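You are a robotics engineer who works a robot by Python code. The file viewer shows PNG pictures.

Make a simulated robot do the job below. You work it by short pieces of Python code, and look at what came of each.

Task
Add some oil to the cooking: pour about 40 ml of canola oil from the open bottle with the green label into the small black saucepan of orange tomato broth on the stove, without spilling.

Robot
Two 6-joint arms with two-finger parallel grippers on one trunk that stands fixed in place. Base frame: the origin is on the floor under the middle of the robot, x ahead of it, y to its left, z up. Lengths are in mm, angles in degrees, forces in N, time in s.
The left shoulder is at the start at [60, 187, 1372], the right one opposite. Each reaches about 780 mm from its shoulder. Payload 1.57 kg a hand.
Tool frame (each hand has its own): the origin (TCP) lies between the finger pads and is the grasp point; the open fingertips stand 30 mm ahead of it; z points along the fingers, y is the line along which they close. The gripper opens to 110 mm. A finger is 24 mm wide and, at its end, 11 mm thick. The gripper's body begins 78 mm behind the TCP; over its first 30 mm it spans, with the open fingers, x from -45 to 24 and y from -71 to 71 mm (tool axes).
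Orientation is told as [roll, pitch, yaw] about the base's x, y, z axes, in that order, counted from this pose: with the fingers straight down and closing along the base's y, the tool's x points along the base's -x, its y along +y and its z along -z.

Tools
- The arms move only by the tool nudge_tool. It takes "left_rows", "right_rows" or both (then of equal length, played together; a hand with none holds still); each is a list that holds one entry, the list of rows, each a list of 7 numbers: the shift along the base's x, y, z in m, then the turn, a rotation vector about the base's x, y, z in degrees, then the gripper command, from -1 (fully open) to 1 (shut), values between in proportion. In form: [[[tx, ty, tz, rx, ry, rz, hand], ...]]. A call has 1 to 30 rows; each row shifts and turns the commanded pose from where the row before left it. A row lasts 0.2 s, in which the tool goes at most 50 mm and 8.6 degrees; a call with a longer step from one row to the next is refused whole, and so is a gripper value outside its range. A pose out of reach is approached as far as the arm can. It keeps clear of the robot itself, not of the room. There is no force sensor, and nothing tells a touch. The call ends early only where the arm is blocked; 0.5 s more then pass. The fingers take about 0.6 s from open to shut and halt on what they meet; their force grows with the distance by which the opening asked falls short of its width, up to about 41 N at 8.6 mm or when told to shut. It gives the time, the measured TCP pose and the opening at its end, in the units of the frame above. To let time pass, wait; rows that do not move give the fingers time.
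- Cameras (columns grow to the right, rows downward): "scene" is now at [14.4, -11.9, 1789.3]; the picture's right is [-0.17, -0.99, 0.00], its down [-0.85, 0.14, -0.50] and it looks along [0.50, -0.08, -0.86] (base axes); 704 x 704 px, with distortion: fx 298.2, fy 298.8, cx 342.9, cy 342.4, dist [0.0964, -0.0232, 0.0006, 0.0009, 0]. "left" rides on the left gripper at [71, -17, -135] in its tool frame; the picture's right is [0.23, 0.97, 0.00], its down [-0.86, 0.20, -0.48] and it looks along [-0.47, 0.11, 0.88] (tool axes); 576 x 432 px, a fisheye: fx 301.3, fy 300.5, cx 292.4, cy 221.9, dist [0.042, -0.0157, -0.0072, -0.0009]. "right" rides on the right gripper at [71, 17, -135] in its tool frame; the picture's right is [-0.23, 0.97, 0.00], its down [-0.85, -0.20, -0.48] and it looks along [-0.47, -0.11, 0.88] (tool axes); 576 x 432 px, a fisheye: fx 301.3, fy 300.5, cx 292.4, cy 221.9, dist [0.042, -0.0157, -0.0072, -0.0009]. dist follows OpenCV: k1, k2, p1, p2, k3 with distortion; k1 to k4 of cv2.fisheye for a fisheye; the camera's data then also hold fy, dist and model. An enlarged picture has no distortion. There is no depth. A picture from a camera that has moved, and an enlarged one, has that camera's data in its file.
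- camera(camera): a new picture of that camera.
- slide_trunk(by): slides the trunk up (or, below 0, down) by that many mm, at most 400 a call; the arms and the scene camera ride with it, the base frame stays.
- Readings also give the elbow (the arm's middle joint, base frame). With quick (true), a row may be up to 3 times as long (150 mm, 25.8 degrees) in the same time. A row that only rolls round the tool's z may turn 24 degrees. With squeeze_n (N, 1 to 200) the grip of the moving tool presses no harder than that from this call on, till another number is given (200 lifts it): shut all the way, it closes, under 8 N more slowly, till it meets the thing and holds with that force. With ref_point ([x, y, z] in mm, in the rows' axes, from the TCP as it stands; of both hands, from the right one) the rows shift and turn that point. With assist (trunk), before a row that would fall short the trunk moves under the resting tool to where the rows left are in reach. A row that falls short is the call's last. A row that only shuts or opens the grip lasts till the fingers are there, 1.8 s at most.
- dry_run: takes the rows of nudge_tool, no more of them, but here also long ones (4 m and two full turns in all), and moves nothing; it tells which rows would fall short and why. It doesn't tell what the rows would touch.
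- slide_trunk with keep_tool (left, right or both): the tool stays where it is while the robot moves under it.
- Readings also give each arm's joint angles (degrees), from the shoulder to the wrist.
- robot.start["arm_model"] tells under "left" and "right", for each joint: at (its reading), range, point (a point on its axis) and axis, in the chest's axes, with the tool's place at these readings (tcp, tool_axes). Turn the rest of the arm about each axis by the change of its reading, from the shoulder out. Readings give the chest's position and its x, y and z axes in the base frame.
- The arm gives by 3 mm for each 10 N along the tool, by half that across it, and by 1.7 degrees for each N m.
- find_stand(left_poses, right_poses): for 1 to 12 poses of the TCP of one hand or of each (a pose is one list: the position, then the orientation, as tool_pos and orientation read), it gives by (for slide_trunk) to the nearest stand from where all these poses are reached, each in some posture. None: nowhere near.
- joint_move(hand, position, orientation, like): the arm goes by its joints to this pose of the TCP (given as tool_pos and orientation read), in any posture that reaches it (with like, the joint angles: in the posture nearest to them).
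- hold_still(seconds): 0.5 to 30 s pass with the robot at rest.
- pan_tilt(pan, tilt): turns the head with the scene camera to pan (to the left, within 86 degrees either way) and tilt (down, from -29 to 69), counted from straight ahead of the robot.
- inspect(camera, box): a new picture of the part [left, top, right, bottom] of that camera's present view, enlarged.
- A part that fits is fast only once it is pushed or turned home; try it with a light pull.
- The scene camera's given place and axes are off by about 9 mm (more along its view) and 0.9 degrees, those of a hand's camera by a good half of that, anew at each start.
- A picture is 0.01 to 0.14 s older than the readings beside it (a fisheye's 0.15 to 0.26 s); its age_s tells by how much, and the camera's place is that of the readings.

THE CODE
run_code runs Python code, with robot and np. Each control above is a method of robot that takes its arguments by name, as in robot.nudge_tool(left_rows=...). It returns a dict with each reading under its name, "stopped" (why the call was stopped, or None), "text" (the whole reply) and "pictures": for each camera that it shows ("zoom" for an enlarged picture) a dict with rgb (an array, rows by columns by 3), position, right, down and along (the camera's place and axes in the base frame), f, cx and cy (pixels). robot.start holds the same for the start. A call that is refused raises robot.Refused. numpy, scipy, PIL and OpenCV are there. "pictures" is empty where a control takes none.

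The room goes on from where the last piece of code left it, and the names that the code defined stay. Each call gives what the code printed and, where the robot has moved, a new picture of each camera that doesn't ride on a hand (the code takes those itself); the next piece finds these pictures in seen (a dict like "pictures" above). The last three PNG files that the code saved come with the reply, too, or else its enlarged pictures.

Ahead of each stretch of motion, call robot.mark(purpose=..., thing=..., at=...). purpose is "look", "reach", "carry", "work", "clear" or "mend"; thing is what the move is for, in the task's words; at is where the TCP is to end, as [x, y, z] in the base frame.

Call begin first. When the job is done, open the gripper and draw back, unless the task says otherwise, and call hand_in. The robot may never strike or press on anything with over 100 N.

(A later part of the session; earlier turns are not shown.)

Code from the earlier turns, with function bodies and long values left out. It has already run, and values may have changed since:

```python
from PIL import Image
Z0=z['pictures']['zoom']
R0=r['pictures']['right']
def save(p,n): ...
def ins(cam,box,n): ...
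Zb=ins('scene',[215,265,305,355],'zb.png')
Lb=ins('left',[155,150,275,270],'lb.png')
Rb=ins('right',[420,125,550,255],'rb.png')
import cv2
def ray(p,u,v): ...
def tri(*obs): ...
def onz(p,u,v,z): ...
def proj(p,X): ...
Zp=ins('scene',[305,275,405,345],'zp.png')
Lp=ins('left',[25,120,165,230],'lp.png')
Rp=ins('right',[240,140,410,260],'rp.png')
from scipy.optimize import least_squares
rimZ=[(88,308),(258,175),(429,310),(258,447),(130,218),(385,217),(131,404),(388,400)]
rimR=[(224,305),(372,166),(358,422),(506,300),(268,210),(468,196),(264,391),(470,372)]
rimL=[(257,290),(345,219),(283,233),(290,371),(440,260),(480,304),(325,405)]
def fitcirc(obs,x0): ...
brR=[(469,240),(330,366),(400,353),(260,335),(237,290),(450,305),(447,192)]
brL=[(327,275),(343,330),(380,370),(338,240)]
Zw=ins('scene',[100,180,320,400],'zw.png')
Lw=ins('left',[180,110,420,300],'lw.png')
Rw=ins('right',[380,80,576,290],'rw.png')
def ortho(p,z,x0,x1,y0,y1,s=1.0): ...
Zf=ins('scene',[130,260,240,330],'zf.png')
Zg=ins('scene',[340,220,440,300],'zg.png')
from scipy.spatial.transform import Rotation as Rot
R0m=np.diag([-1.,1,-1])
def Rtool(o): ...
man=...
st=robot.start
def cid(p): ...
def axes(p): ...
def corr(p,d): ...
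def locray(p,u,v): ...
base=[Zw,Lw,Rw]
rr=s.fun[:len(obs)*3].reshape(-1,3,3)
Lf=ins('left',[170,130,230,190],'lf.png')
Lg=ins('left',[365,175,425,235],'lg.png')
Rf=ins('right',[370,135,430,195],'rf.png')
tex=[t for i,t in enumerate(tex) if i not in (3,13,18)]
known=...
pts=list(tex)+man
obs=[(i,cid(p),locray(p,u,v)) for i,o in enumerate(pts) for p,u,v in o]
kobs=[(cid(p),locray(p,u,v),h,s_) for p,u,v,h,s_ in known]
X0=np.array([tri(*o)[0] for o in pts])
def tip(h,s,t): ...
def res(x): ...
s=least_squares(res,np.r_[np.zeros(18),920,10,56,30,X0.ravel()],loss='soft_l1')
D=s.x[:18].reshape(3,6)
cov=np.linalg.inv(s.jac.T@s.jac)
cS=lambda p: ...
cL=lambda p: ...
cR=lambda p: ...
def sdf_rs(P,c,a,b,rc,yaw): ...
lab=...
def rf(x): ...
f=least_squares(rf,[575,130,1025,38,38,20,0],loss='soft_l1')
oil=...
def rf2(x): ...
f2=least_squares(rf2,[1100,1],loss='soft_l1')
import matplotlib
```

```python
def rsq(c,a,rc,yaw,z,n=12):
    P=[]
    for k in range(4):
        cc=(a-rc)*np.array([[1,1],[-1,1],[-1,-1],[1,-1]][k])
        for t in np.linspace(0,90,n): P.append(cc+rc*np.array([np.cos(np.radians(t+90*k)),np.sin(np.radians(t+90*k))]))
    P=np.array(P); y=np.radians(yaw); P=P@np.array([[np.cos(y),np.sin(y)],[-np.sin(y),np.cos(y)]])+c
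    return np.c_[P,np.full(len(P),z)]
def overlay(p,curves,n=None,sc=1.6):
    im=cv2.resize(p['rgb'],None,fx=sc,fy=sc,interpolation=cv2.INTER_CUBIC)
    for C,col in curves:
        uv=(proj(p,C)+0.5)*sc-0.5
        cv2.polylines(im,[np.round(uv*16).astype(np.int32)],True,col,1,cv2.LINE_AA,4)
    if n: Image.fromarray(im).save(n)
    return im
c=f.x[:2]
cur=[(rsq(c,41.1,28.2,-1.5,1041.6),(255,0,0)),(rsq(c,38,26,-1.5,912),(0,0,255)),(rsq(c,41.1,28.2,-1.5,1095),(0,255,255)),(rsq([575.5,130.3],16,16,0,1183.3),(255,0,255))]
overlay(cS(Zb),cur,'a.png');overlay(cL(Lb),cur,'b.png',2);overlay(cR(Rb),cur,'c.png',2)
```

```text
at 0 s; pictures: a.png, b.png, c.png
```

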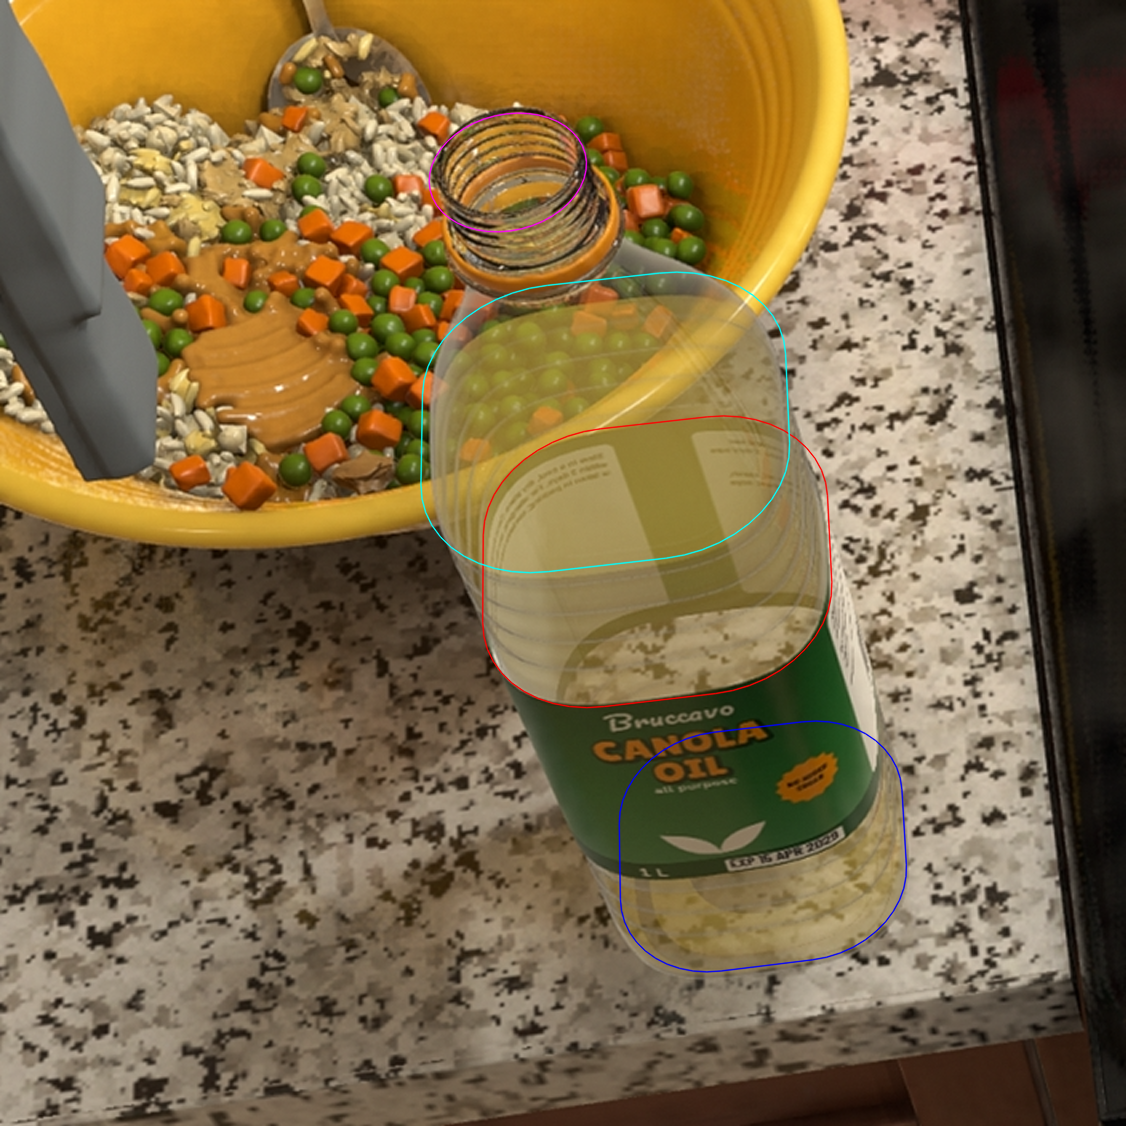

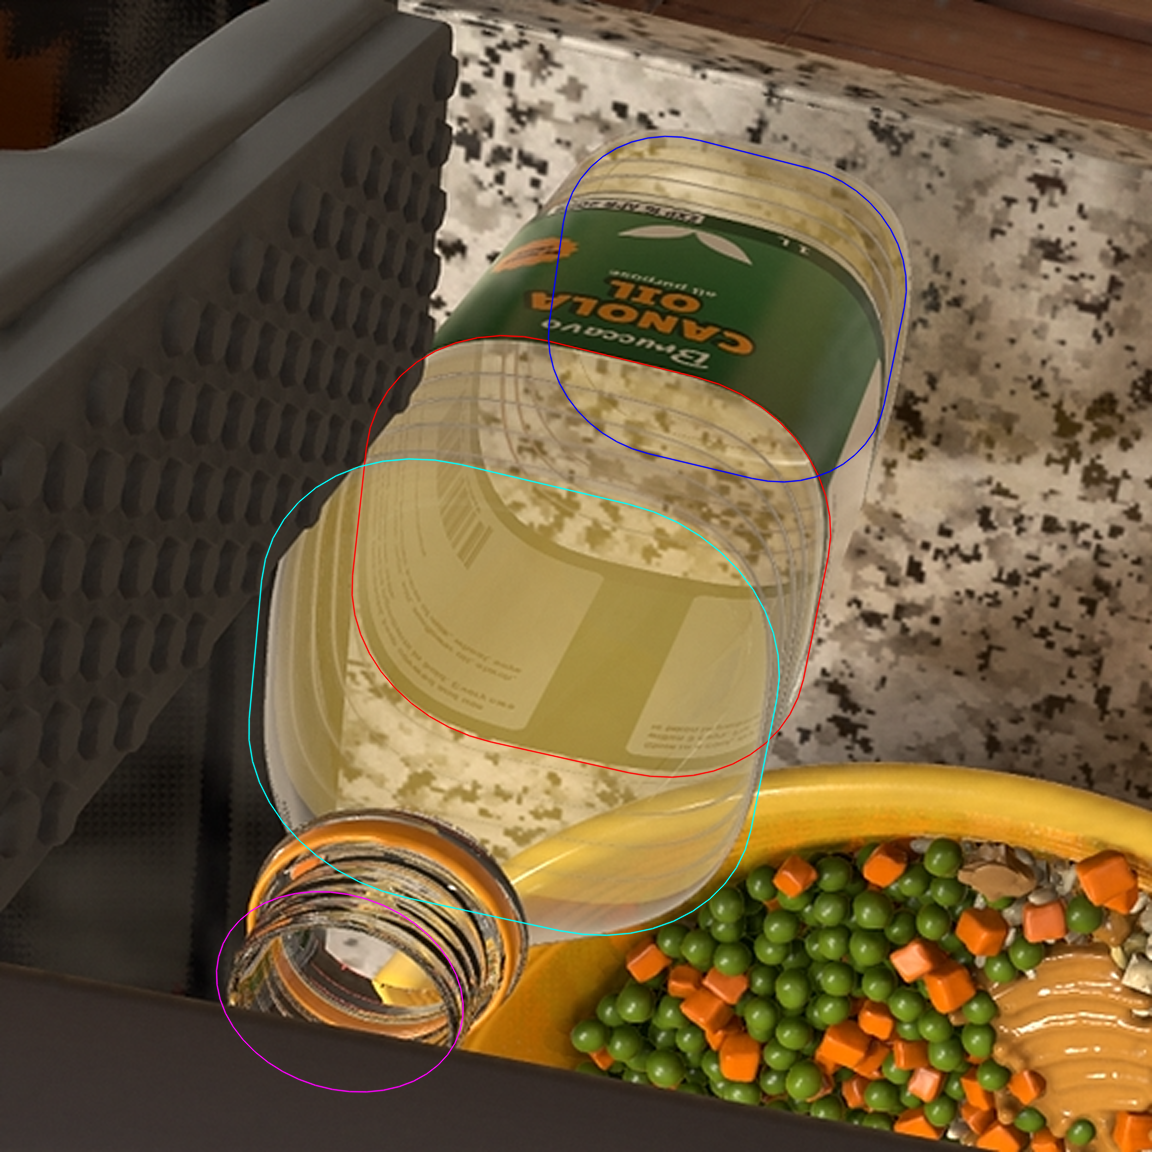

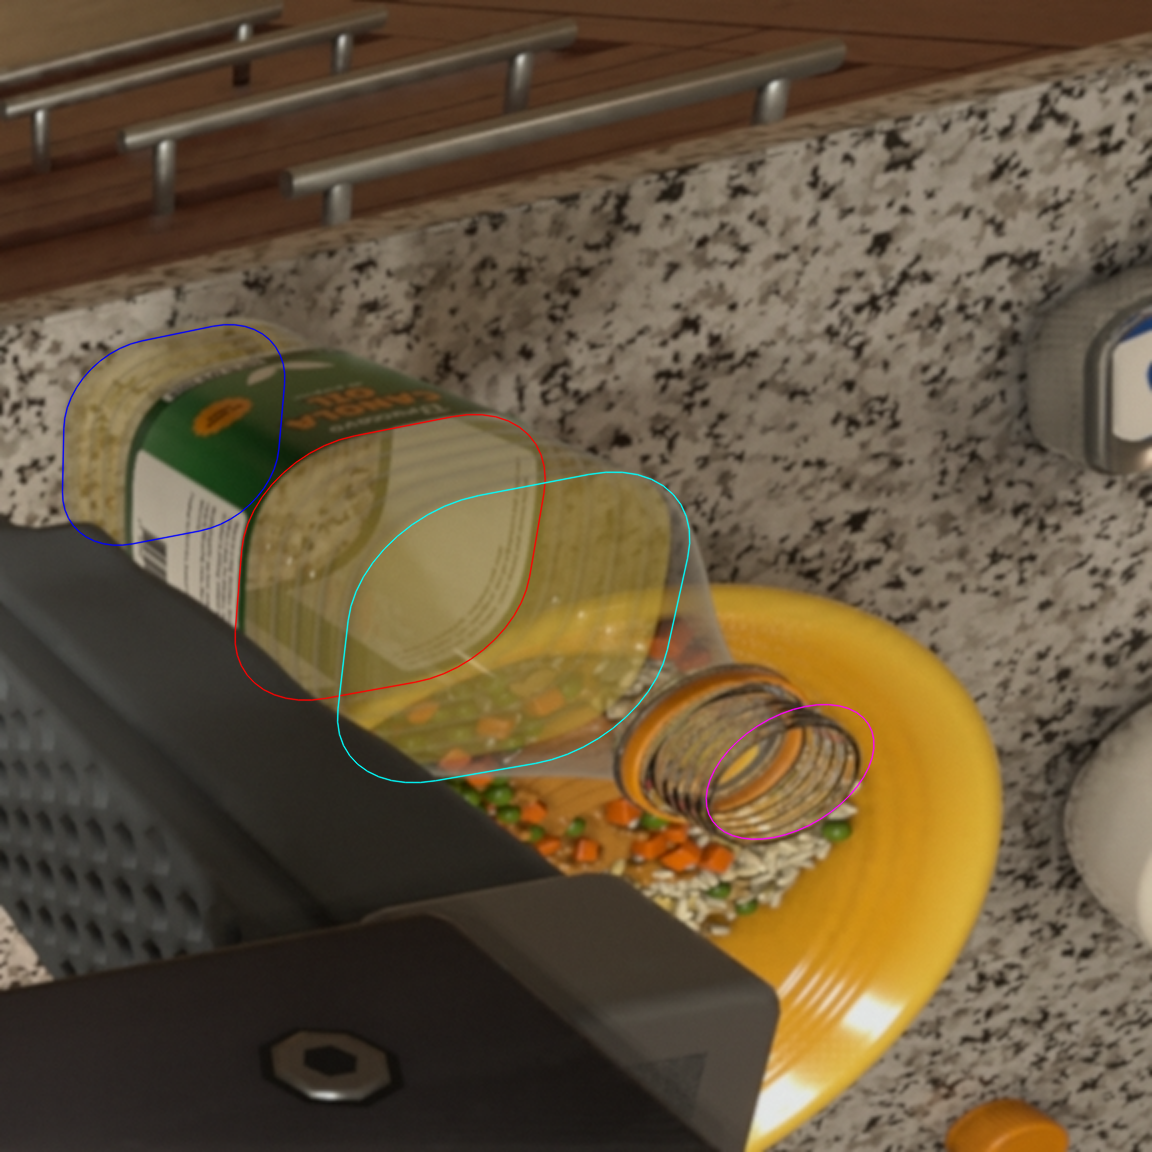

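```python
bw=[(cS(Zw),[(298,325),(440,201),(574,275),(410,408),(330,383),(345,237),(540,219)]),(cL(Lw),[(170,349),(240,361),(300,410),(325,460)]),(cR(Rw),[(370,385),(300,322),(345,340),(350,440),(310,482)])]
print(fitcirc(bw,[740,200,1010,140]))
print('mouth',fitcirc([(cS(Zb),[(270,112),(323,67),(367,102),(315,139)]),(cL(Lb),[(114,495),(165,455),(232,510)]),(cR(Rb),[(430,381),(400,354),(380,421)])],[580,130,1177,15]))
print('red handle',onz(cS(Z0),195,152,975).round(),onz(cS(Z0),325,150,970).round())
AM=st['arm_model']
def fk(h,q,trunk=0):
    m=AM[h]; R=np.eye(3); t=np.zeros(3); P=[]
    for i in range(7):
        a=np.array(m['axis'][i]); p=np.array(m['point'][i]); P.append(R@p+t)
        if np.linalg.norm(a)<.5: continue
        Ri=Rot.from_rotvec(a/np.linalg.norm(a)*np.radians(q[i]-m['at'][i])).as_matrix()
        t=t+R@(p-Ri@p); R=R@Ri
    off=np.array([2.9,0.4,1370+trunk])
    return R@np.array(m['tcp'])+t+off, R@np.array(m['tool_axes']).T, np.array(P)+off
def ik(h,p,R,q0,trunk=0):
    idx=[0,1,3,4,5,6]
    def r(x):
        q=np.zeros(7);q[idx]=x; P,RR,_=fk(h,q,trunk)
        return np.r_[P-p,Rot.from_matrix(RR@R.T).as_rotvec()*200]
    s=least_squares(r,np.array(q0,float)[idx]); q=np.zeros(7);q[idx]=s.x; return q,np.linalg.norm(s.fun)
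def Rx(a): return Rot.from_euler('x',a,degrees=True).as_matrix()
def Ry(a): return Rot.from_euler('y',a,degrees=True).as_matrix()
def Rz(a): return Rot.from_euler('z',a,degrees=True).as_matrix()
print(fk('left',st['left_joint angles'])[:2])
B=np.array([580.5,130.5]); zg=1012; ztop=1177
for phi in (0,10,20):
  for tr in (-300,-350,-400,-450,-500):
    Rg_=Rz(-2)@Ry(-90+phi)@R0m
    G=np.r_[B,zg]; out=[]
    q,e=ik('left',G-[70,0,0],Rg_,[-6,20,0,120,0,-50,0],tr); out.append(q.round())
    q,e=ik('left',G,Rg_,q,tr); out.append(q.round())
    for yaw in (-12,):
        Rb_=Rz(yaw)@Rx(76); lip=np.array([593,-75,1065.]); T=lip-Rb_@np.array([0,-14,ztop-zg])
        q,e=ik('left',T,Rb_@Ry(-90+phi)@R0m,q+[0,0,0,0,0,0,70],tr); out.append(q.round())
    print(phi,tr,*out,T.round())
```

```text
(array([ 766.5,  216.6, 1010.8,  142.5]), array([-0.6, -1.1, -2. ,  0.3, -0. ,  0.7,  2.2, -0.8,  3.3, -0.8, -0.4,
        0.9, -0.1, -1.4, -0.6,  0.6]))
mouth (array([ 578.7,  130.5, 1181.3,   15.7]), array([-0.2,  0.5,  0.5, -0.6, -0.5, -0.9, -0. ,  0. ,  1.6, -0.3]))
red handle [907. 100. 975.] [893. -35. 970.]
(array([ 414.30759156,  221.47088701, 1341.81900013]), array([[-9.99996482e-01,  1.70269129e-03,  2.84787067e-03],
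       [ 1.70155363e-03,  9.99999194e-01,  2.65585899e-04],
       [-2.84801383e-03,  2.69295211e-04, -9.99998215e-01]]))
0 -300 [-13.  41.   0. 147.  11. -97.   1.] [-10.  43.   0. 131.   8. -83.  -1.] [ -9.  41.   0. 118.  -3. -70. -75.] [ 627.   85. 1039.]
0 -350 [-13.  27.   0. 149.  11. -86.  -1.] [-10.  32.   0. 132.   8. -74.  -2.] [ -9.  33.   0. 119.  -3. -61. -74.] [ 627.   85. 1039.]
0 -400 [-13.  14.   0. 148.  12. -72.  -4.] [-10.  22.   0. 131.   9. -64.  -4.] [ -9.  25.   0. 117.  -4. -52. -74.] [ 627.   85. 1039.]
0 -450 [-13.   3.   0. 144.  13. -58.  -7.] [-10.  14.   0. 129.  10. -53.  -6.] [ -9.  19.   0. 113.  -4. -42. -73.] [ 627.   85. 1039.]
0 -500 [-13.  -6.   0. 138.  16. -44. -12.] [-10.   7.   0. 124.  12. -41.  -9.] [ -9.  14.   0. 108.  -6. -31. -71.] [ 627.   85. 1039.]
10 -300 [-13.  29.   0. 148.  11. -77.  -1.] [-10.  34.   0. 131.   9. -65.  -2.] [-16.  40.   0. 118.  15. -66. -82.] [ 627.   85. 1039.]
10 -350 [-13.  16.   0. 147.  12. -64.  -3.] [-10.  24.   0. 131.   9. -55.  -4.] [-16.  31.   0. 117.  16. -57. -85.] [ 627.   85. 1039.]
10 -400 [-13.   5.   0. 144.  14. -50.  -7.] [-10.  16.   0. 128.  11. -44.  -7.] [-16.  24.   0. 115.  19. -48. -88.] [ 627.   85. 1039.]
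10 -450 [-13.  -4.   0. 139.  19. -36. -13.] [-10.   9.   0. 124.  14. -33. -11.] [-16.  18.   0. 111.  22. -39. -93.] [ 627.   85. 1039.]
10 -500 [-13. -10.   0. 131.  28. -24. -24.] [-10.   4.   0. 117.  21. -22. -18.] [ -16.   14.    0.  105.   29.  -29. -101.] [ 627.   85. 1039.]
20 -300 [-13.  20.   0. 145.  12. -55.  -3.] [-10.  27.   0. 128.  10. -46.  -4.] [-22.  40.   0. 113.  34. -62. -91.] [ 627.   85. 1039.]
20 -350 [-13.   8.   0. 142.  15. -41.  -8.] [-10.  19.   0. 126.  12. -35.  -8.] [-22.  32.   0. 113.  37. -55. -97.] [ 627.   85. 1039.]
20 -400 [-13.  -0.   0. 138.  21. -28. -15.] [-10.  12.   0. 122.  17. -24. -13.] [ -22.   25.    0.  110.   42.  -48. -105.] [ 627.   85. 1039.]
20 -450 [-12.  -7.   0. 131.  36. -17. -31.] [-10.   6.   0. 116.  31. -14. -27.] [ -22.   20.    0.  106.   49.  -41. -115.] [ 627.   85. 1039.]
20 -500 [-12. -10.   0. 122.  81. -10. -78.] [-10.   3.   0. 108.  83.  -7. -81.] [ -22.   16.    0.   99.   59.  -35. -128.] [ 627.   85. 1039.]
at 0 s; pictures: none, as the robot has not moved
```

```python
S0=st['pictures']['scene']
print('oven handle corner',tri((cS(Z0),385,622),(cL(Lw),18,12)), tri((cS(Z0),385,622),(cR(R0),351,96)))
print('counter edge',onz(cS(Zw),400,568,910).round(), 'stove front',onz(cS(Z0),500,492,920).round())
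B=np.array([579.5,130.5]); zg=1015; ztop=1180; tr=-400
for phi in (10,13):
  Rg_=Rz(-2)@Ry(-90+phi)@R0m
  G=np.r_[B,zg]
  qp,e=ik('left',G-Rz(-2)@[90,0,0],Rg_,[-6,20,0,120,0,-50,0],tr)
  qg,e=ik('left',G,Rg_,qp,tr); print(phi,qp.round(),qg.round())
  for al in (10,15,20,25):
    q=qg; out=[]
    for th,lp in ((0,[575,110,1210]),(30,[585,20,1170]),(55,[590,-60,1110]),(70,[590,-80,1075]),(80,[590,-80,1065])):
        Rb_=Rz(5*min(1,th/55))@Rx(th); T=np.array(lp)-Rb_@np.array([0,-14,ztop-zg])
        q,e=ik('left',T,Rb_@Rz(-al*min(1,th/55))@Rg_,q,tr); out.append(q.round()[[0,4,5,6]])
    print('  ',al,*out,T.round())
q0=np.array(st['left_joint angles'])
for t in np.linspace(0,1,9):
    P,R,J=fk('left',q0+(qp-q0)*t,tr); print(P.round(),(P+R@[0,0,30]).round(),(P+R@[95,-17,-135]).round())
```

```text
oven handle corner (array([440.4, -23.6, 751.4]), [1.3, 1.3]) (array([442.6, -23.9, 749.7]), [0.7, 0.7])
counter edge [510. 284. 910.] stove front [ 481. -144.  920.]
10 [-14.   1.   0. 148.  15. -50.  -8.] [-10.  15.   0. 128.  11. -44.  -7.]
   10 [-11.  15. -37. -11.] [-16.  29. -36. -51.] [-25.  54. -38. -94.] [ -28.   62.  -43. -115.] [ -29.   67.  -45. -130.] [ 576.   84. 1050.]
   15 [-11.  15. -37. -11.] [-14.  23. -33. -47.] [-22.  56. -30. -99.] [ -27.   69.  -36. -124.] [ -28.   76.  -39. -140.] [ 576.   84. 1050.]
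   20 [-11.  15. -37. -11.] [-12.  17. -29. -43.] [ -20.   62.  -22. -107.] [ -25.   80.  -30. -136.] [ -27.   88.  -35. -154.] [ 576.   84. 1050.]
   25 [-11.  15. -37. -11.] [-10.   9. -26. -37.] [ -18.   76.  -14. -124.] [ -23.   96.  -25. -154.] [ -25.  103.  -33. -170.] [ 576.   84. 1050.]
13 [-13.  -1.   0. 147.  16. -43.  -9.] [-10.  13.   0. 127.  13. -38.  -8.]
   10 [-11.  18. -31. -13.] [-17.  37. -33. -58.] [ -26.   63.  -38. -102.] [ -30.   69.  -45. -120.] [ -30.   73.  -47. -134.] [ 576.   84. 1050.]
   15 [-11.  18. -31. -13.] [-15.  32. -29. -55.] [ -24.   67.  -31. -109.] [ -28.   76.  -38. -130.] [ -29.   81.  -42. -145.] [ 576.   84. 1050.]
   20 [-11.  18. -31. -13.] [-13.  26. -25. -51.] [ -22.   75.  -23. -120.] [ -26.   87.  -33. -142.] [ -28.   92.  -39. -157.] [ 576.   84. 1050.]
   25 [-11.  18. -31. -13.] [-11.  18. -21. -45.] [ -19.   92.  -17. -139.] [ -25.  101.  -29. -159.] [ -27.  105.  -37. -172.] [ 576.   84. 1050.]
[414. 221. 942.] [414. 221. 912.] [ 319.  205. 1077.]
[442. 201. 930.] [448. 201. 901.] [ 325.  190. 1047.]
[466. 181. 926.] [477. 180. 897.] [ 331.  175. 1021.]
[486. 164. 928.] [501. 162. 902.] [336. 160. 999.]
[500. 149. 936.] [519. 147. 913.] [340. 147. 981.]
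[507. 139. 949.] [530. 136. 930.] [343. 136. 968.]
[509. 133. 968.] [534. 130. 952.] [343. 128. 958.]
[503. 131. 990.] [530. 129. 978.] [341. 123. 954.]
[ 490.  134. 1015.] [ 519.  133. 1008.] [336. 122. 953.]
at 0 s; pictures: none, as the robot has not moved
```

```python
def show(r):
    print({k:r[k] for k in ('stopped','time_s','left_tool_pos','left_orientation','left_gripper_width','left_joint angles','right_tool_pos','chest position') if k in r})
phi=10; Rg_=Rz(-2)@Ry(-90+phi)@R0m
pre=G-Rz(-2)@[75,0,0]
qp,e=ik('left',pre,Rg_,qp,tr); print(pre,qp.round())
robot.mark(purpose='reach',thing='open bottle of canola oil with the green label',at=[float(v) for v in G])
r=robot.joint_move(hand='left',position=[float(v) for v in pre+[0,0,400]],orientation=[0,-80,-2],like=[float(v) for v in qp]); show(r); print(r['text'])
```

```text
[ 504.54568797  133.11746225 1015.        ] [-13.   3.   0. 145.  14. -49.  -7.]
{'stopped': None, 'time_s': 3.6, 'left_tool_pos': [504.0, 133.7, 1415.6], 'left_orientation': [-1.1, -79.9, -0.8], 'left_gripper_width': 110.1, 'left_joint angles': [-12.6, 3.2, 0.0, 145.2, 14.0, -48.9, -7.2], 'right_tool_pos': [419.7, -155.5, 1348.1], 'chest position': [1.5, -0.4, 1371.1]}
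time_s: 3.6
left_tool_pos: [504.0, 133.7, 1415.6]
left_orientation: [-1.1, -79.9, -0.8]
left_gripper_width: 110.1
left_joint angles: [-12.6, 3.2, 0.0, 145.2, 14.0, -48.9, -7.2]
left_elbow: [107.9, 178.8, 1655.2]
right_tool_pos: [419.7, -155.5, 1348.1]
right_orientation: [0.1, 0.1, 0.0]
right_gripper_width: 109.8
right_joint angles: [-5.1, 16.2, 0.0, 91.6, 0.0, 72.2, 5.1]
right_elbow: [171.2, -176.3, 1636.3]
trunk travel left (down, up): [-900.0, 90.0]
chest position: [1.5, -0.4, 1371.1]
chest axes: [[1.0, 0.0, -0.0007], [0.0, 1.0, 0.0], [0.0007, 0.0, 1.0]]
head pan, tilt: [-9.6, 59.7]
at 4 s; pictures: scene
```

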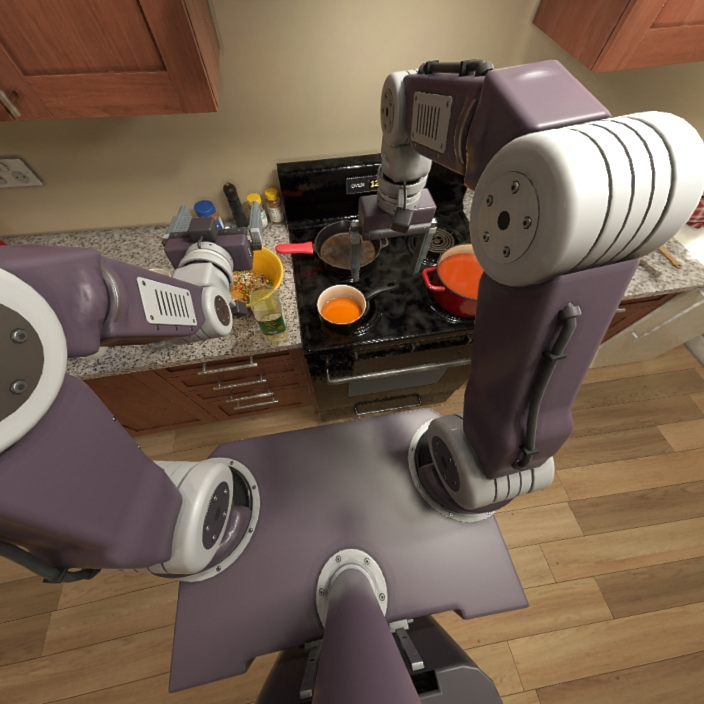

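```python
r=robot.slide_trunk(by=-400); show(r)
L1=robot.camera(camera='left')['pictures']['left']; save(L1,'l1.png')
S1=robot.camera(camera='scene')['pictures']['scene']
print(S1['position'],proj(cS(S1),[[580,130,1180],[580,130,910],[593,-94,1007]]))
u,v=proj(cS(S1),[580,130,1090])[0]
Zb1=ins('scene',[int(u-62),int(v-62),int(u+62),int(v+62)],'zb1.png')
u,v=proj(cS(S1),[593,-94,1000])[0]
Zp1=ins('scene',[int(u-58),int(v-58),int(u+58),int(v+58)],'zp1.png')
```

```text
{'stopped': None, 'time_s': 9.1, 'left_tool_pos': [503.6, 133.7, 1015.3], 'left_orientation': [-1.0, -79.8, -0.8], 'left_gripper_width': 110.1, 'left_joint angles': [-12.7, 3.1, 0.0, 145.2, 14.1, -48.9, -7.3], 'right_tool_pos': [419.4, -155.3, 950.0], 'chest position': [0.6, 0.1, 971.3]}
[  13.4  -12.3 1389.4] [[176.67327606  71.85929749]
 [240.38233155 236.69621591]
 [339.90735531 179.33880354]]
zb1.png 5.92 times; it has an f, cx and cy of its own (704, 704, 3) 1765.6 1130.4 1459.3
zp1.png 6.15 times; it has an f, cx and cy of its own (704, 704, 3) 1833.8 375.8 1306.0
at 9 s; pictures: scene, l1.png, zb1.png, zp1.png
```

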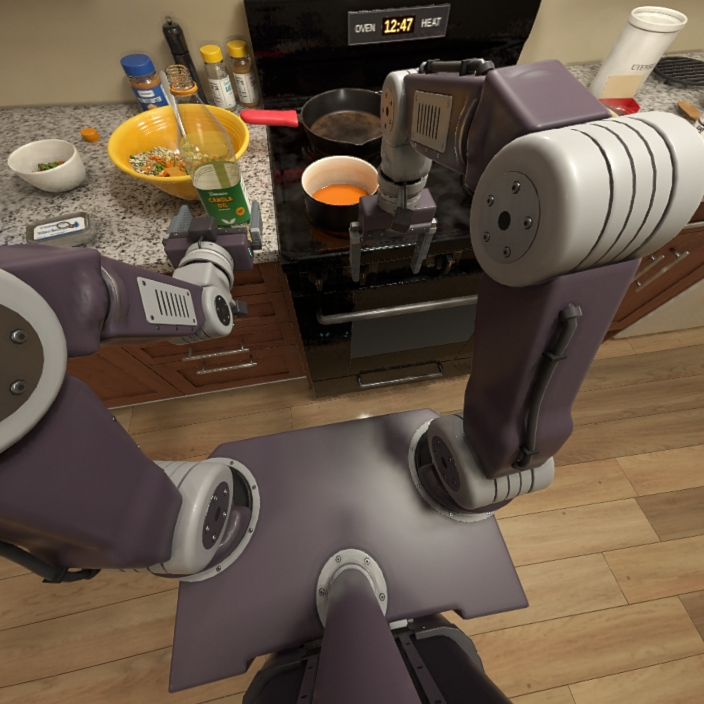

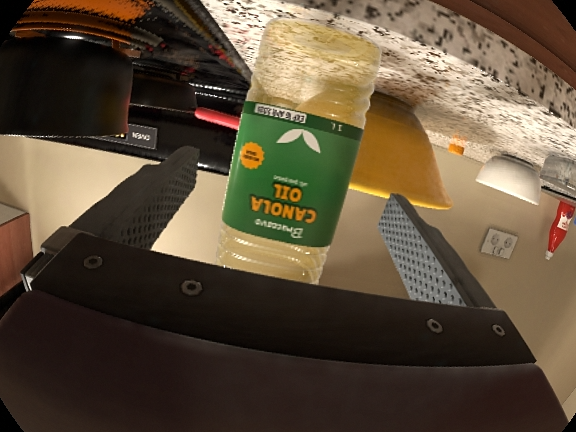

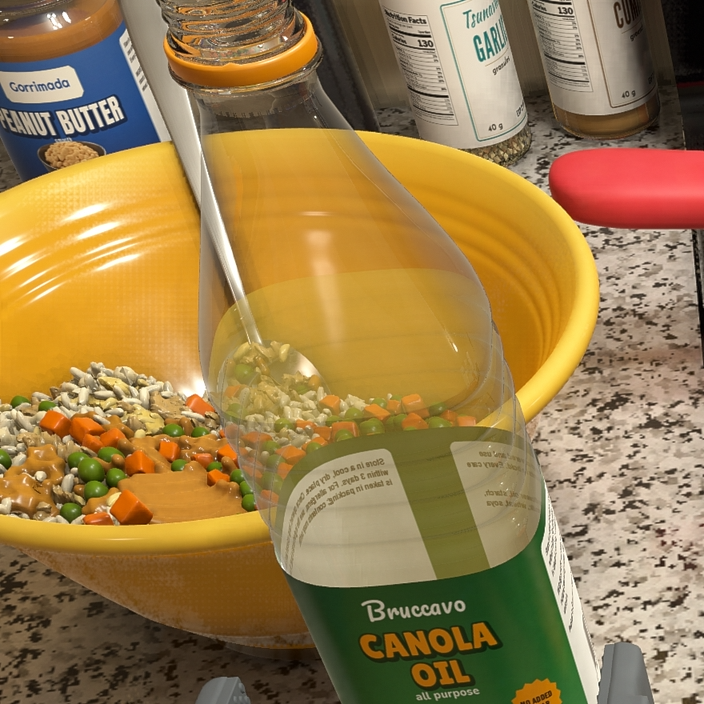

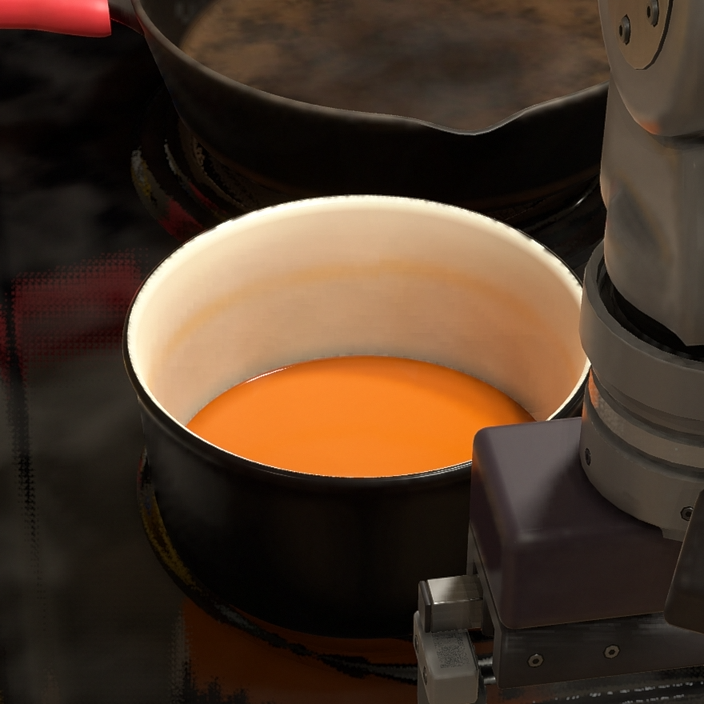

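```python
Zb2=ins('scene',[140,50,275,190],'zb2.png')
Lb1=ins('left',[170,0,430,290],'lb1.png')
print('badge',tri((cS(Zb),504,487),(cR(Rb),111,208),(cL(Lb),268,126),(cL(L1),252,155)))
print('leaf',tri((cS(Zb),447,533),(cR(Rb),143,183),(cL(Lb),343,115),(cL(L1),302,131)))
print('rim',fitcirc([(cS(Zp),rimZ),(cR(Rp),rimR),(cL(Lp),rimL),(cS(Zp1),[(128,335),(358,196),(350,476),(200,242),(520,232),(200,435)])],[550,-80,1000,70]))
print('broth',fitcirc([(cS(Zp),[(255,261),(150,298),(113,358),(370,304),(403,360)]),(cR(Rp),brR),(cL(Lp),brL),(cS(Zp1),[(360,356),(250,380),(190,422),(470,377),(530,417)])],[550,-80,960,70]))
c=np.array([580,130.5])
cur=[(rsq(c,40,27,-1.5,1041.6),(255,0,0)),(rsq(c,40,27,-1.5,910),(0,0,255)),(rsq(c,40,27,-1.5,963),(0,0,255)),(rsq(c,39,26,-1.5,1088),(0,255,255)),(rsq(c,15.5,15.5,0,1180),(255,0,255))]
overlay(cS(Zb2),cur,'a.png');overlay(cL(Lb1),cur,'b.png',1.8)
```

```text
zb2.png 5.45 times; it has an f, cx and cy of its own (704, 704, 3) 1625.0 1052.4 1492.5
lb1.png 1.57 times; it has an f, cx and cy of its own (576, 576, 3) 473.1 269.6 459.5
badge (array([543.1, 105.4, 996.2]), [0.3, 0.7, 0.5, 0.5])
leaf (array([538.6, 131.1, 977.4]), [1.2, 2.6, 1.5, 1.9])
rim (array([ 592.7,  -94.5, 1007.6,   76.8]), array([ 0. , -0.2,  0.5, -0.4,  1.5,  1.2,  0.6,  0.5, -0.7, -0.1,  0.3,
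        0.6, -0.6,  0.7, -0.5,  0.8, -0.6,  0.2,  1. , -1.4, -0.2,  1.2,
        0. , -0.5,  0.2, -0.4, -3. ,  1. , -1.8]))
broth (array([593.4, -94. , 952.5,  69.6]), array([-0.8,  0.2,  0.2, -0.6,  0.4,  1.2,  0.4,  1.3,  0.3, -1.2, -0.3,
       -0.9, -0.1, -0.5, -0.3,  0.6,  0.3, -0.8, -0.6,  0.5,  0.9]))
at 9 s; pictures: lb1.png, a.png, b.png
```

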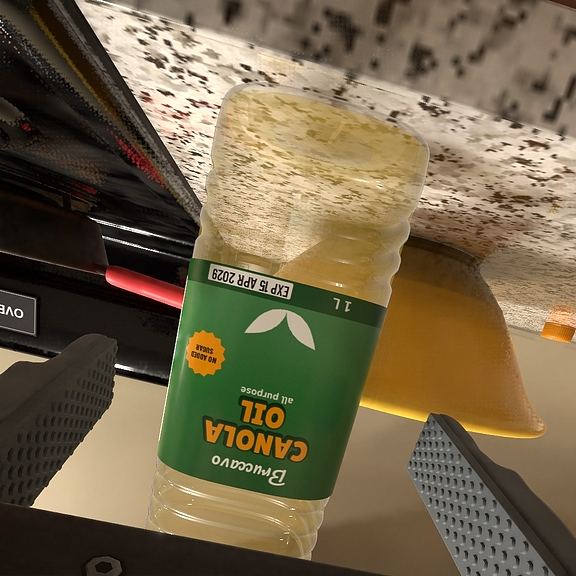

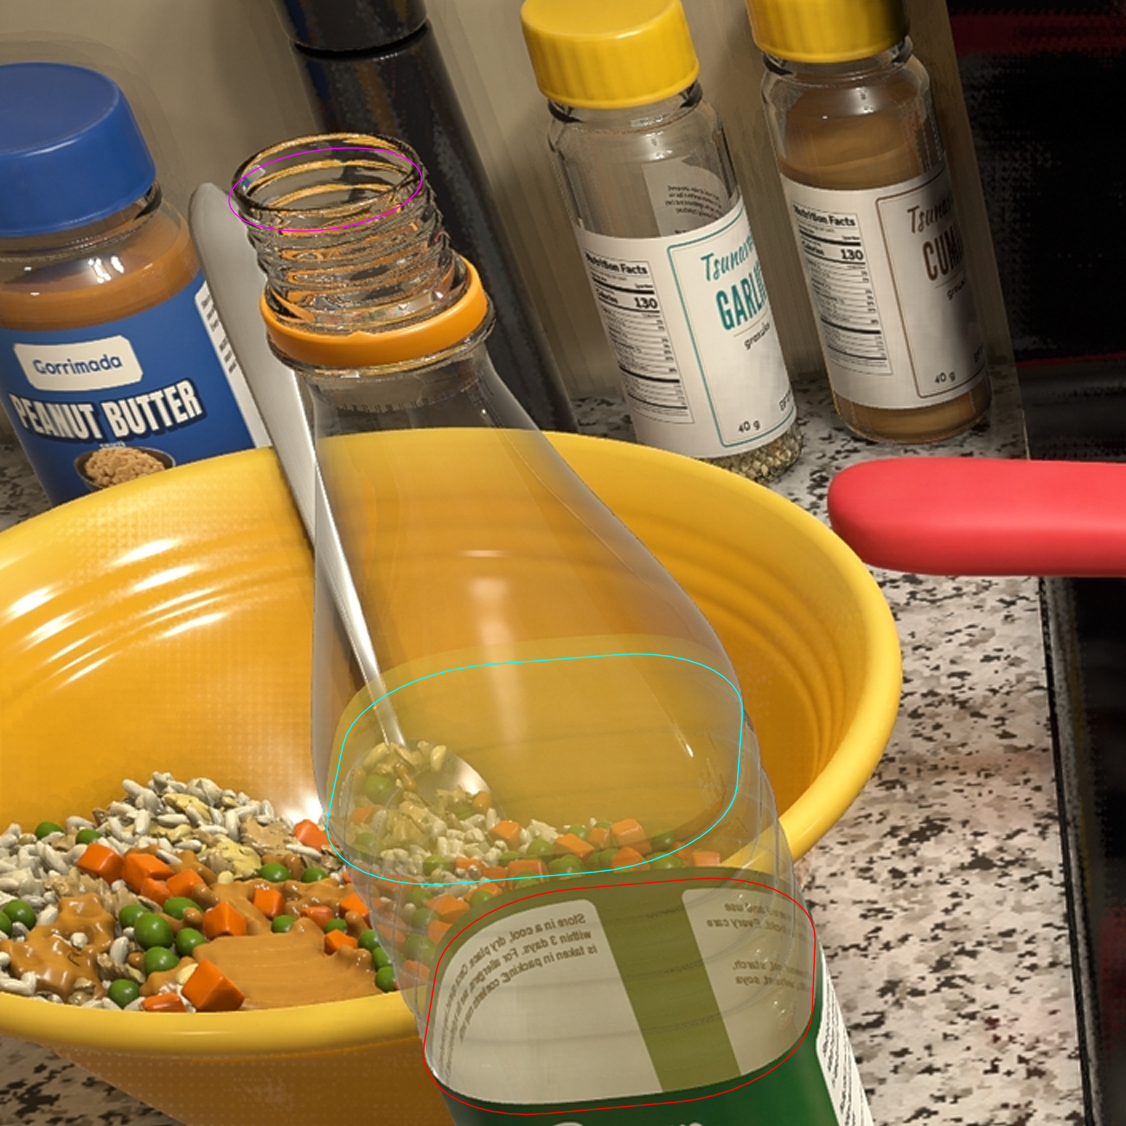

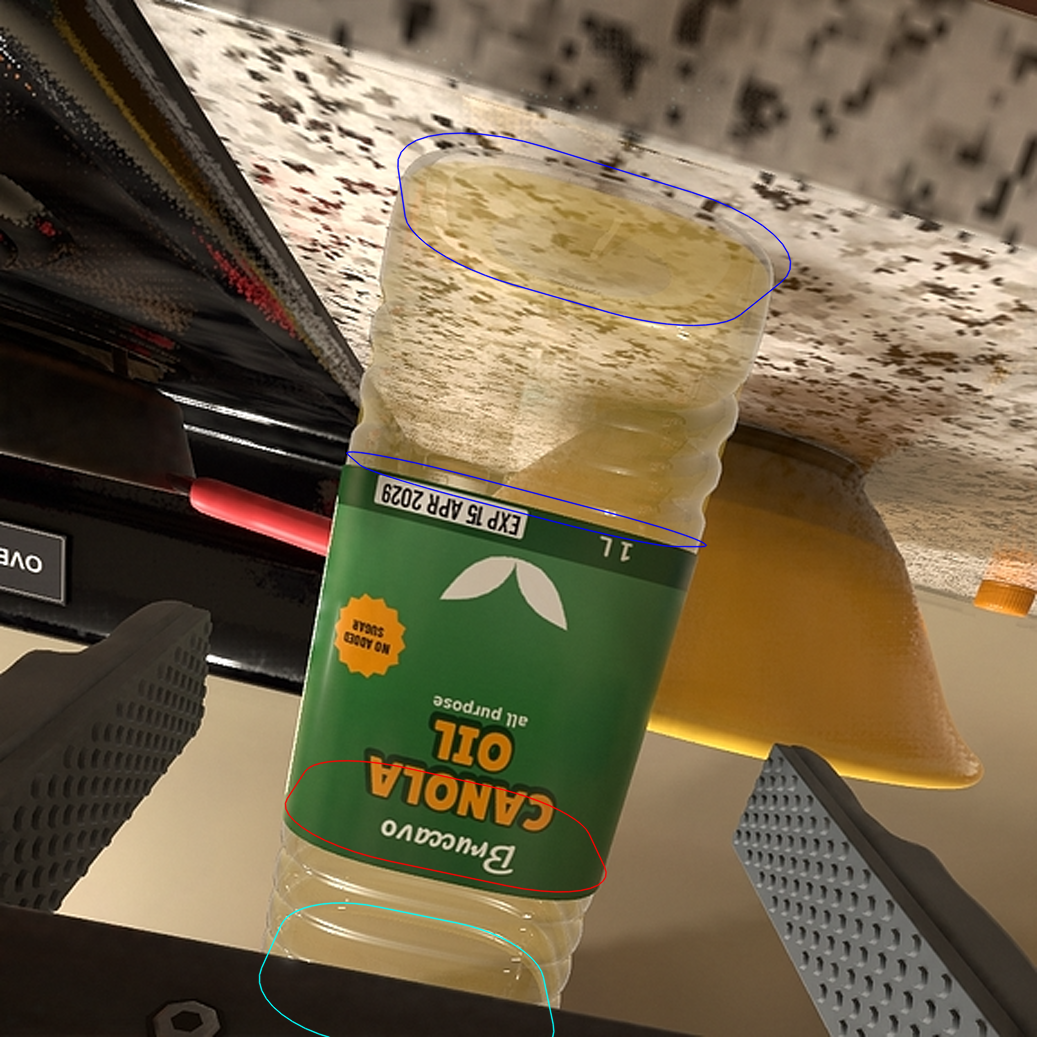

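```python
sil=np.array([(313,390),(315,450),(316,520),(315,590),(311,660),(310,730),(318,800),(490,365),(520,405),(555,445),(600,500),(650,560),(700,620),(730,670),(745,715)])/1.6
for u,v in sil:
    o,d=ray(cS(Zb2),u,v); t=((c-o[:2])@d[:2])/(d[:2]@d[:2]); P=o+t*d; print(round(P[2]),round(float(np.cross(d[:2]/np.linalg.norm(d[:2]),P[:2]-c)),1),end=' | ')
print()
print('mouth',fitcirc([(cS(Zb),[(270,112),(323,67),(367,102),(315,139)]),(cL(Lb),[(114,495),(165,455),(232,510)]),(cR(Rb),[(430,381),(400,354),(380,421)]),(cS(Zb2),np.array([(234,190),(340,133),(423,168),(320,218)])/1.6)],[580,130,1177,15]))
# oil level: far edge in both scene views
oil2=np.array([(560,636),(620,636),(480,645),(400,670),(690,650),(350,705)])/1.6
for z in (1088,1090,1092,1094,1096):
    print(z,[round(sdf_rs(onz(cS(Zb2),u,v,z),c,39.5,39.5,27,-0.026),1) for u,v in oil2],[round(sdf_rs(onz(cS(Zb),u,v,z),c,39.5,39.5,27,-0.026),1) for u,v in oil[0][1]])
```

```text
1154 13.9 | 1145 17.4 | 1135 21.8 | 1125 26.7 | 1114 32.2 | 1103 37.5 | 1091 41.4 | 1152 -16.2 | 1146 -18.9 | 1139 -22.5 | 1130 -27.2 | 1119 -32.6 | 1108 -38.2 | 1098 -41.0 | 1090 -41.2 | 
mouth (array([ 578. ,  129.9, 1182.2,   15.7]), array([ 0.3,  0.2,  0.2, -0.3, -1.4, -0.9,  0.9, -0.2,  1.7, -0.4, -1.7,
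        0.8,  0.7,  0.1]))
1088 [np.float64(8.2), np.float64(6.4), np.float64(7.2), np.float64(5.2), np.float64(2.9), np.float64(3.4)] [np.float64(-0.5), np.float64(2.6), np.float64(2.0), np.float64(3.0), np.float64(1.9), np.float64(1.1)]
1090 [np.float64(3.9), np.float64(2.2), np.float64(2.8), np.float64(1.0), np.float64(-0.1), np.float64(0.4)] [np.float64(-1.2), np.float64(1.0), np.float64(0.2), np.float64(1.2), np.float64(0.2), np.float64(0.0)]
1092 [np.float64(-0.3), np.float64(-2.0), np.float64(-1.5), np.float64(-3.1), np.float64(-2.8), np.float64(-2.2)] [np.float64(-1.8), np.float64(-0.5), np.float64(-1.6), np.float64(-0.5), np.float64(-1.4), np.float64(-0.9)]
1094 [np.float64(-4.6), np.float64(-6.1), np.float64(-5.7), np.float64(-7.1), np.float64(-4.9), np.float64(-4.3)] [np.float64(-2.3), np.float64(-2.1), np.float64(-3.4), np.float64(-2.3), np.float64(-3.0), np.float64(-1.8)]
1096 [np.float64(-8.9), np.float64(-10.0), np.float64(-10.0), np.float64(-10.8), np.float64(-6.4), np.float64(-5.7)] [np.float64(-2.9), np.float64(-3.5), np.float64(-5.2), np.float64(-4.0), np.float64(-4.5), np.float64(-2.6)]
at 9 s; pictures: none, as the robot has not moved
```

```python
ztop=1182.; B=np.array([579.5,130.4])
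zs=[912,920,1090,1098,1105,1114,1125,1135,1146,1154,1182]; aa=[33,38.3,38.3,37.5,35.3,31.2,26.2,21.6,17.4,14.2,13.7]
gx=np.arange(-39.5,40,1.);gz=np.arange(912.5,1182,1.)
GX,GY,GZ=np.meshgrid(gx,gx,gz,indexing='ij')
A_=np.interp(GZ,zs,aa); RC=A_*np.interp(GZ,[1090,1150],[0.68,1])
dx=np.abs(GX)-(A_-RC);dy=np.abs(GY)-(A_-RC)
inside=np.hypot(np.maximum(dx,0),np.maximum(dy,0))+np.minimum(np.maximum(dx,dy),0)<RC
VX=np.stack([GX[inside],GY[inside],GZ[inside]-ztop],1); del GX,GY,GZ,A_,RC,dx,dy
V0=(VX[:,2]<1091-ztop).sum()/1000; print('total',len(VX)/1000,'oil',V0)
def heights(th,al=15): return VX@(Rx(th)@Rz(-al))[2]+13.7*np.sin(np.radians(th))
for th in range(66,88,2):
    h=heights(th); hs=np.sort(h); print(th,'excess ml',round(V0-(h<0).sum()/1000,1),'head',round(hs[int(V0*1000)],1),'com',round(VX[h<hs[int(V0*1000)],2].mean()+ztop))
G=np.r_[B,1015.]
```

```text
total 1126.38 oil 936.132
66 excess ml -133.4 head -18.8 com 1005
68 excess ml -116.8 head -15.1 com 1005
70 excess ml -96.2 head -11.4 com 1006
72 excess ml -70.2 head -7.5 com 1006
74 excess ml -37.0 head -3.5 com 1007
76 excess ml 6.4 head 0.5 com 1008
78 excess ml 65.1 head 4.7 com 1009
80 excess ml 144.4 head 9.2 com 1011
82 excess ml 235.8 head 13.9 com 1013
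84 excess ml 331.4 head 19.0 com 1016
86 excess ml 428.0 head 24.2 com 1019
at 9 s; pictures: none, as the robot has not moved
```

```python
def pose(r): return np.array(r['left_tool_pos'],float),Rtool(r['left_orientation'])
def rows_from(poses,grips):
    out=[]
    for (p0,R0_),(p1,R1),g in zip(poses[:-1],poses[1:],grips):
        out.append([float(v) for v in np.r_[(p1-p0)/1000,np.degrees(Rot.from_matrix(R1@R0_.T).as_rotvec()),g]])
    return out
p0,Rc=pose(r)
G=np.r_[B,1013.]
ss=[0,.15,.42,.7,.9,1]
rv=Rot.from_matrix(Rg_@Rc.T).as_rotvec()
ps=[(p0+(G-p0)*t,Rot.from_rotvec(rv*t).as_matrix()@Rc) for t in ss]
rows=rows_from(ps,[-1]*5)+[[0,0,0,0,0,0,1]]
print(np.round(rows,4))
print(robot.dry_run(left_rows=[rows])['text'])
r=robot.nudge_tool(left_rows=[rows],squeeze_n=28); show(r)
L2=robot.camera(camera='left')['pictures']['left']; save(L2,'l2.png')
Zb3=ins('scene',[140,50,300,240],'zb3.png')
```

```text
[[ 1.14e-02 -5.00e-04 -3.00e-04  2.56e-02 -3.06e-02 -3.23e-02 -1.00e+00]
 [ 2.05e-02 -9.00e-04 -6.00e-04  4.60e-02 -5.51e-02 -5.82e-02 -1.00e+00]
 [ 2.13e-02 -9.00e-04 -6.00e-04  4.77e-02 -5.72e-02 -6.03e-02 -1.00e+00]
 [ 1.52e-02 -7.00e-04 -5.00e-04  3.41e-02 -4.08e-02 -4.31e-02 -1.00e+00]
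 [ 7.60e-03 -3.00e-04 -2.00e-04  1.70e-02 -2.04e-02 -2.15e-02 -1.00e+00]
 [ 0.00e+00  0.00e+00  0.00e+00  0.00e+00  0.00e+00  0.00e+00  1.00e+00]]
every row is in reach
{'stopped': None, 'time_s': 12.5, 'left_tool_pos': [580.0, 129.6, 1013.1], 'left_orientation': [1.0, -80.2, -3.4], 'left_gripper_width': 76.7, 'left_joint angles': [-9.6, 15.6, 0.0, 128.4, 10.2, -44.6, -6.2], 'right_tool_pos': [421.0, -156.2, 947.2], 'chest position': [1.0, 0.0, 971.3]}
zb3.png 4.00 times; it has an f, cx and cy of its own (704, 704, 3) 1191.4 821.4 1095.5
at 13 s; pictures: scene, l2.png, zb3.png
```

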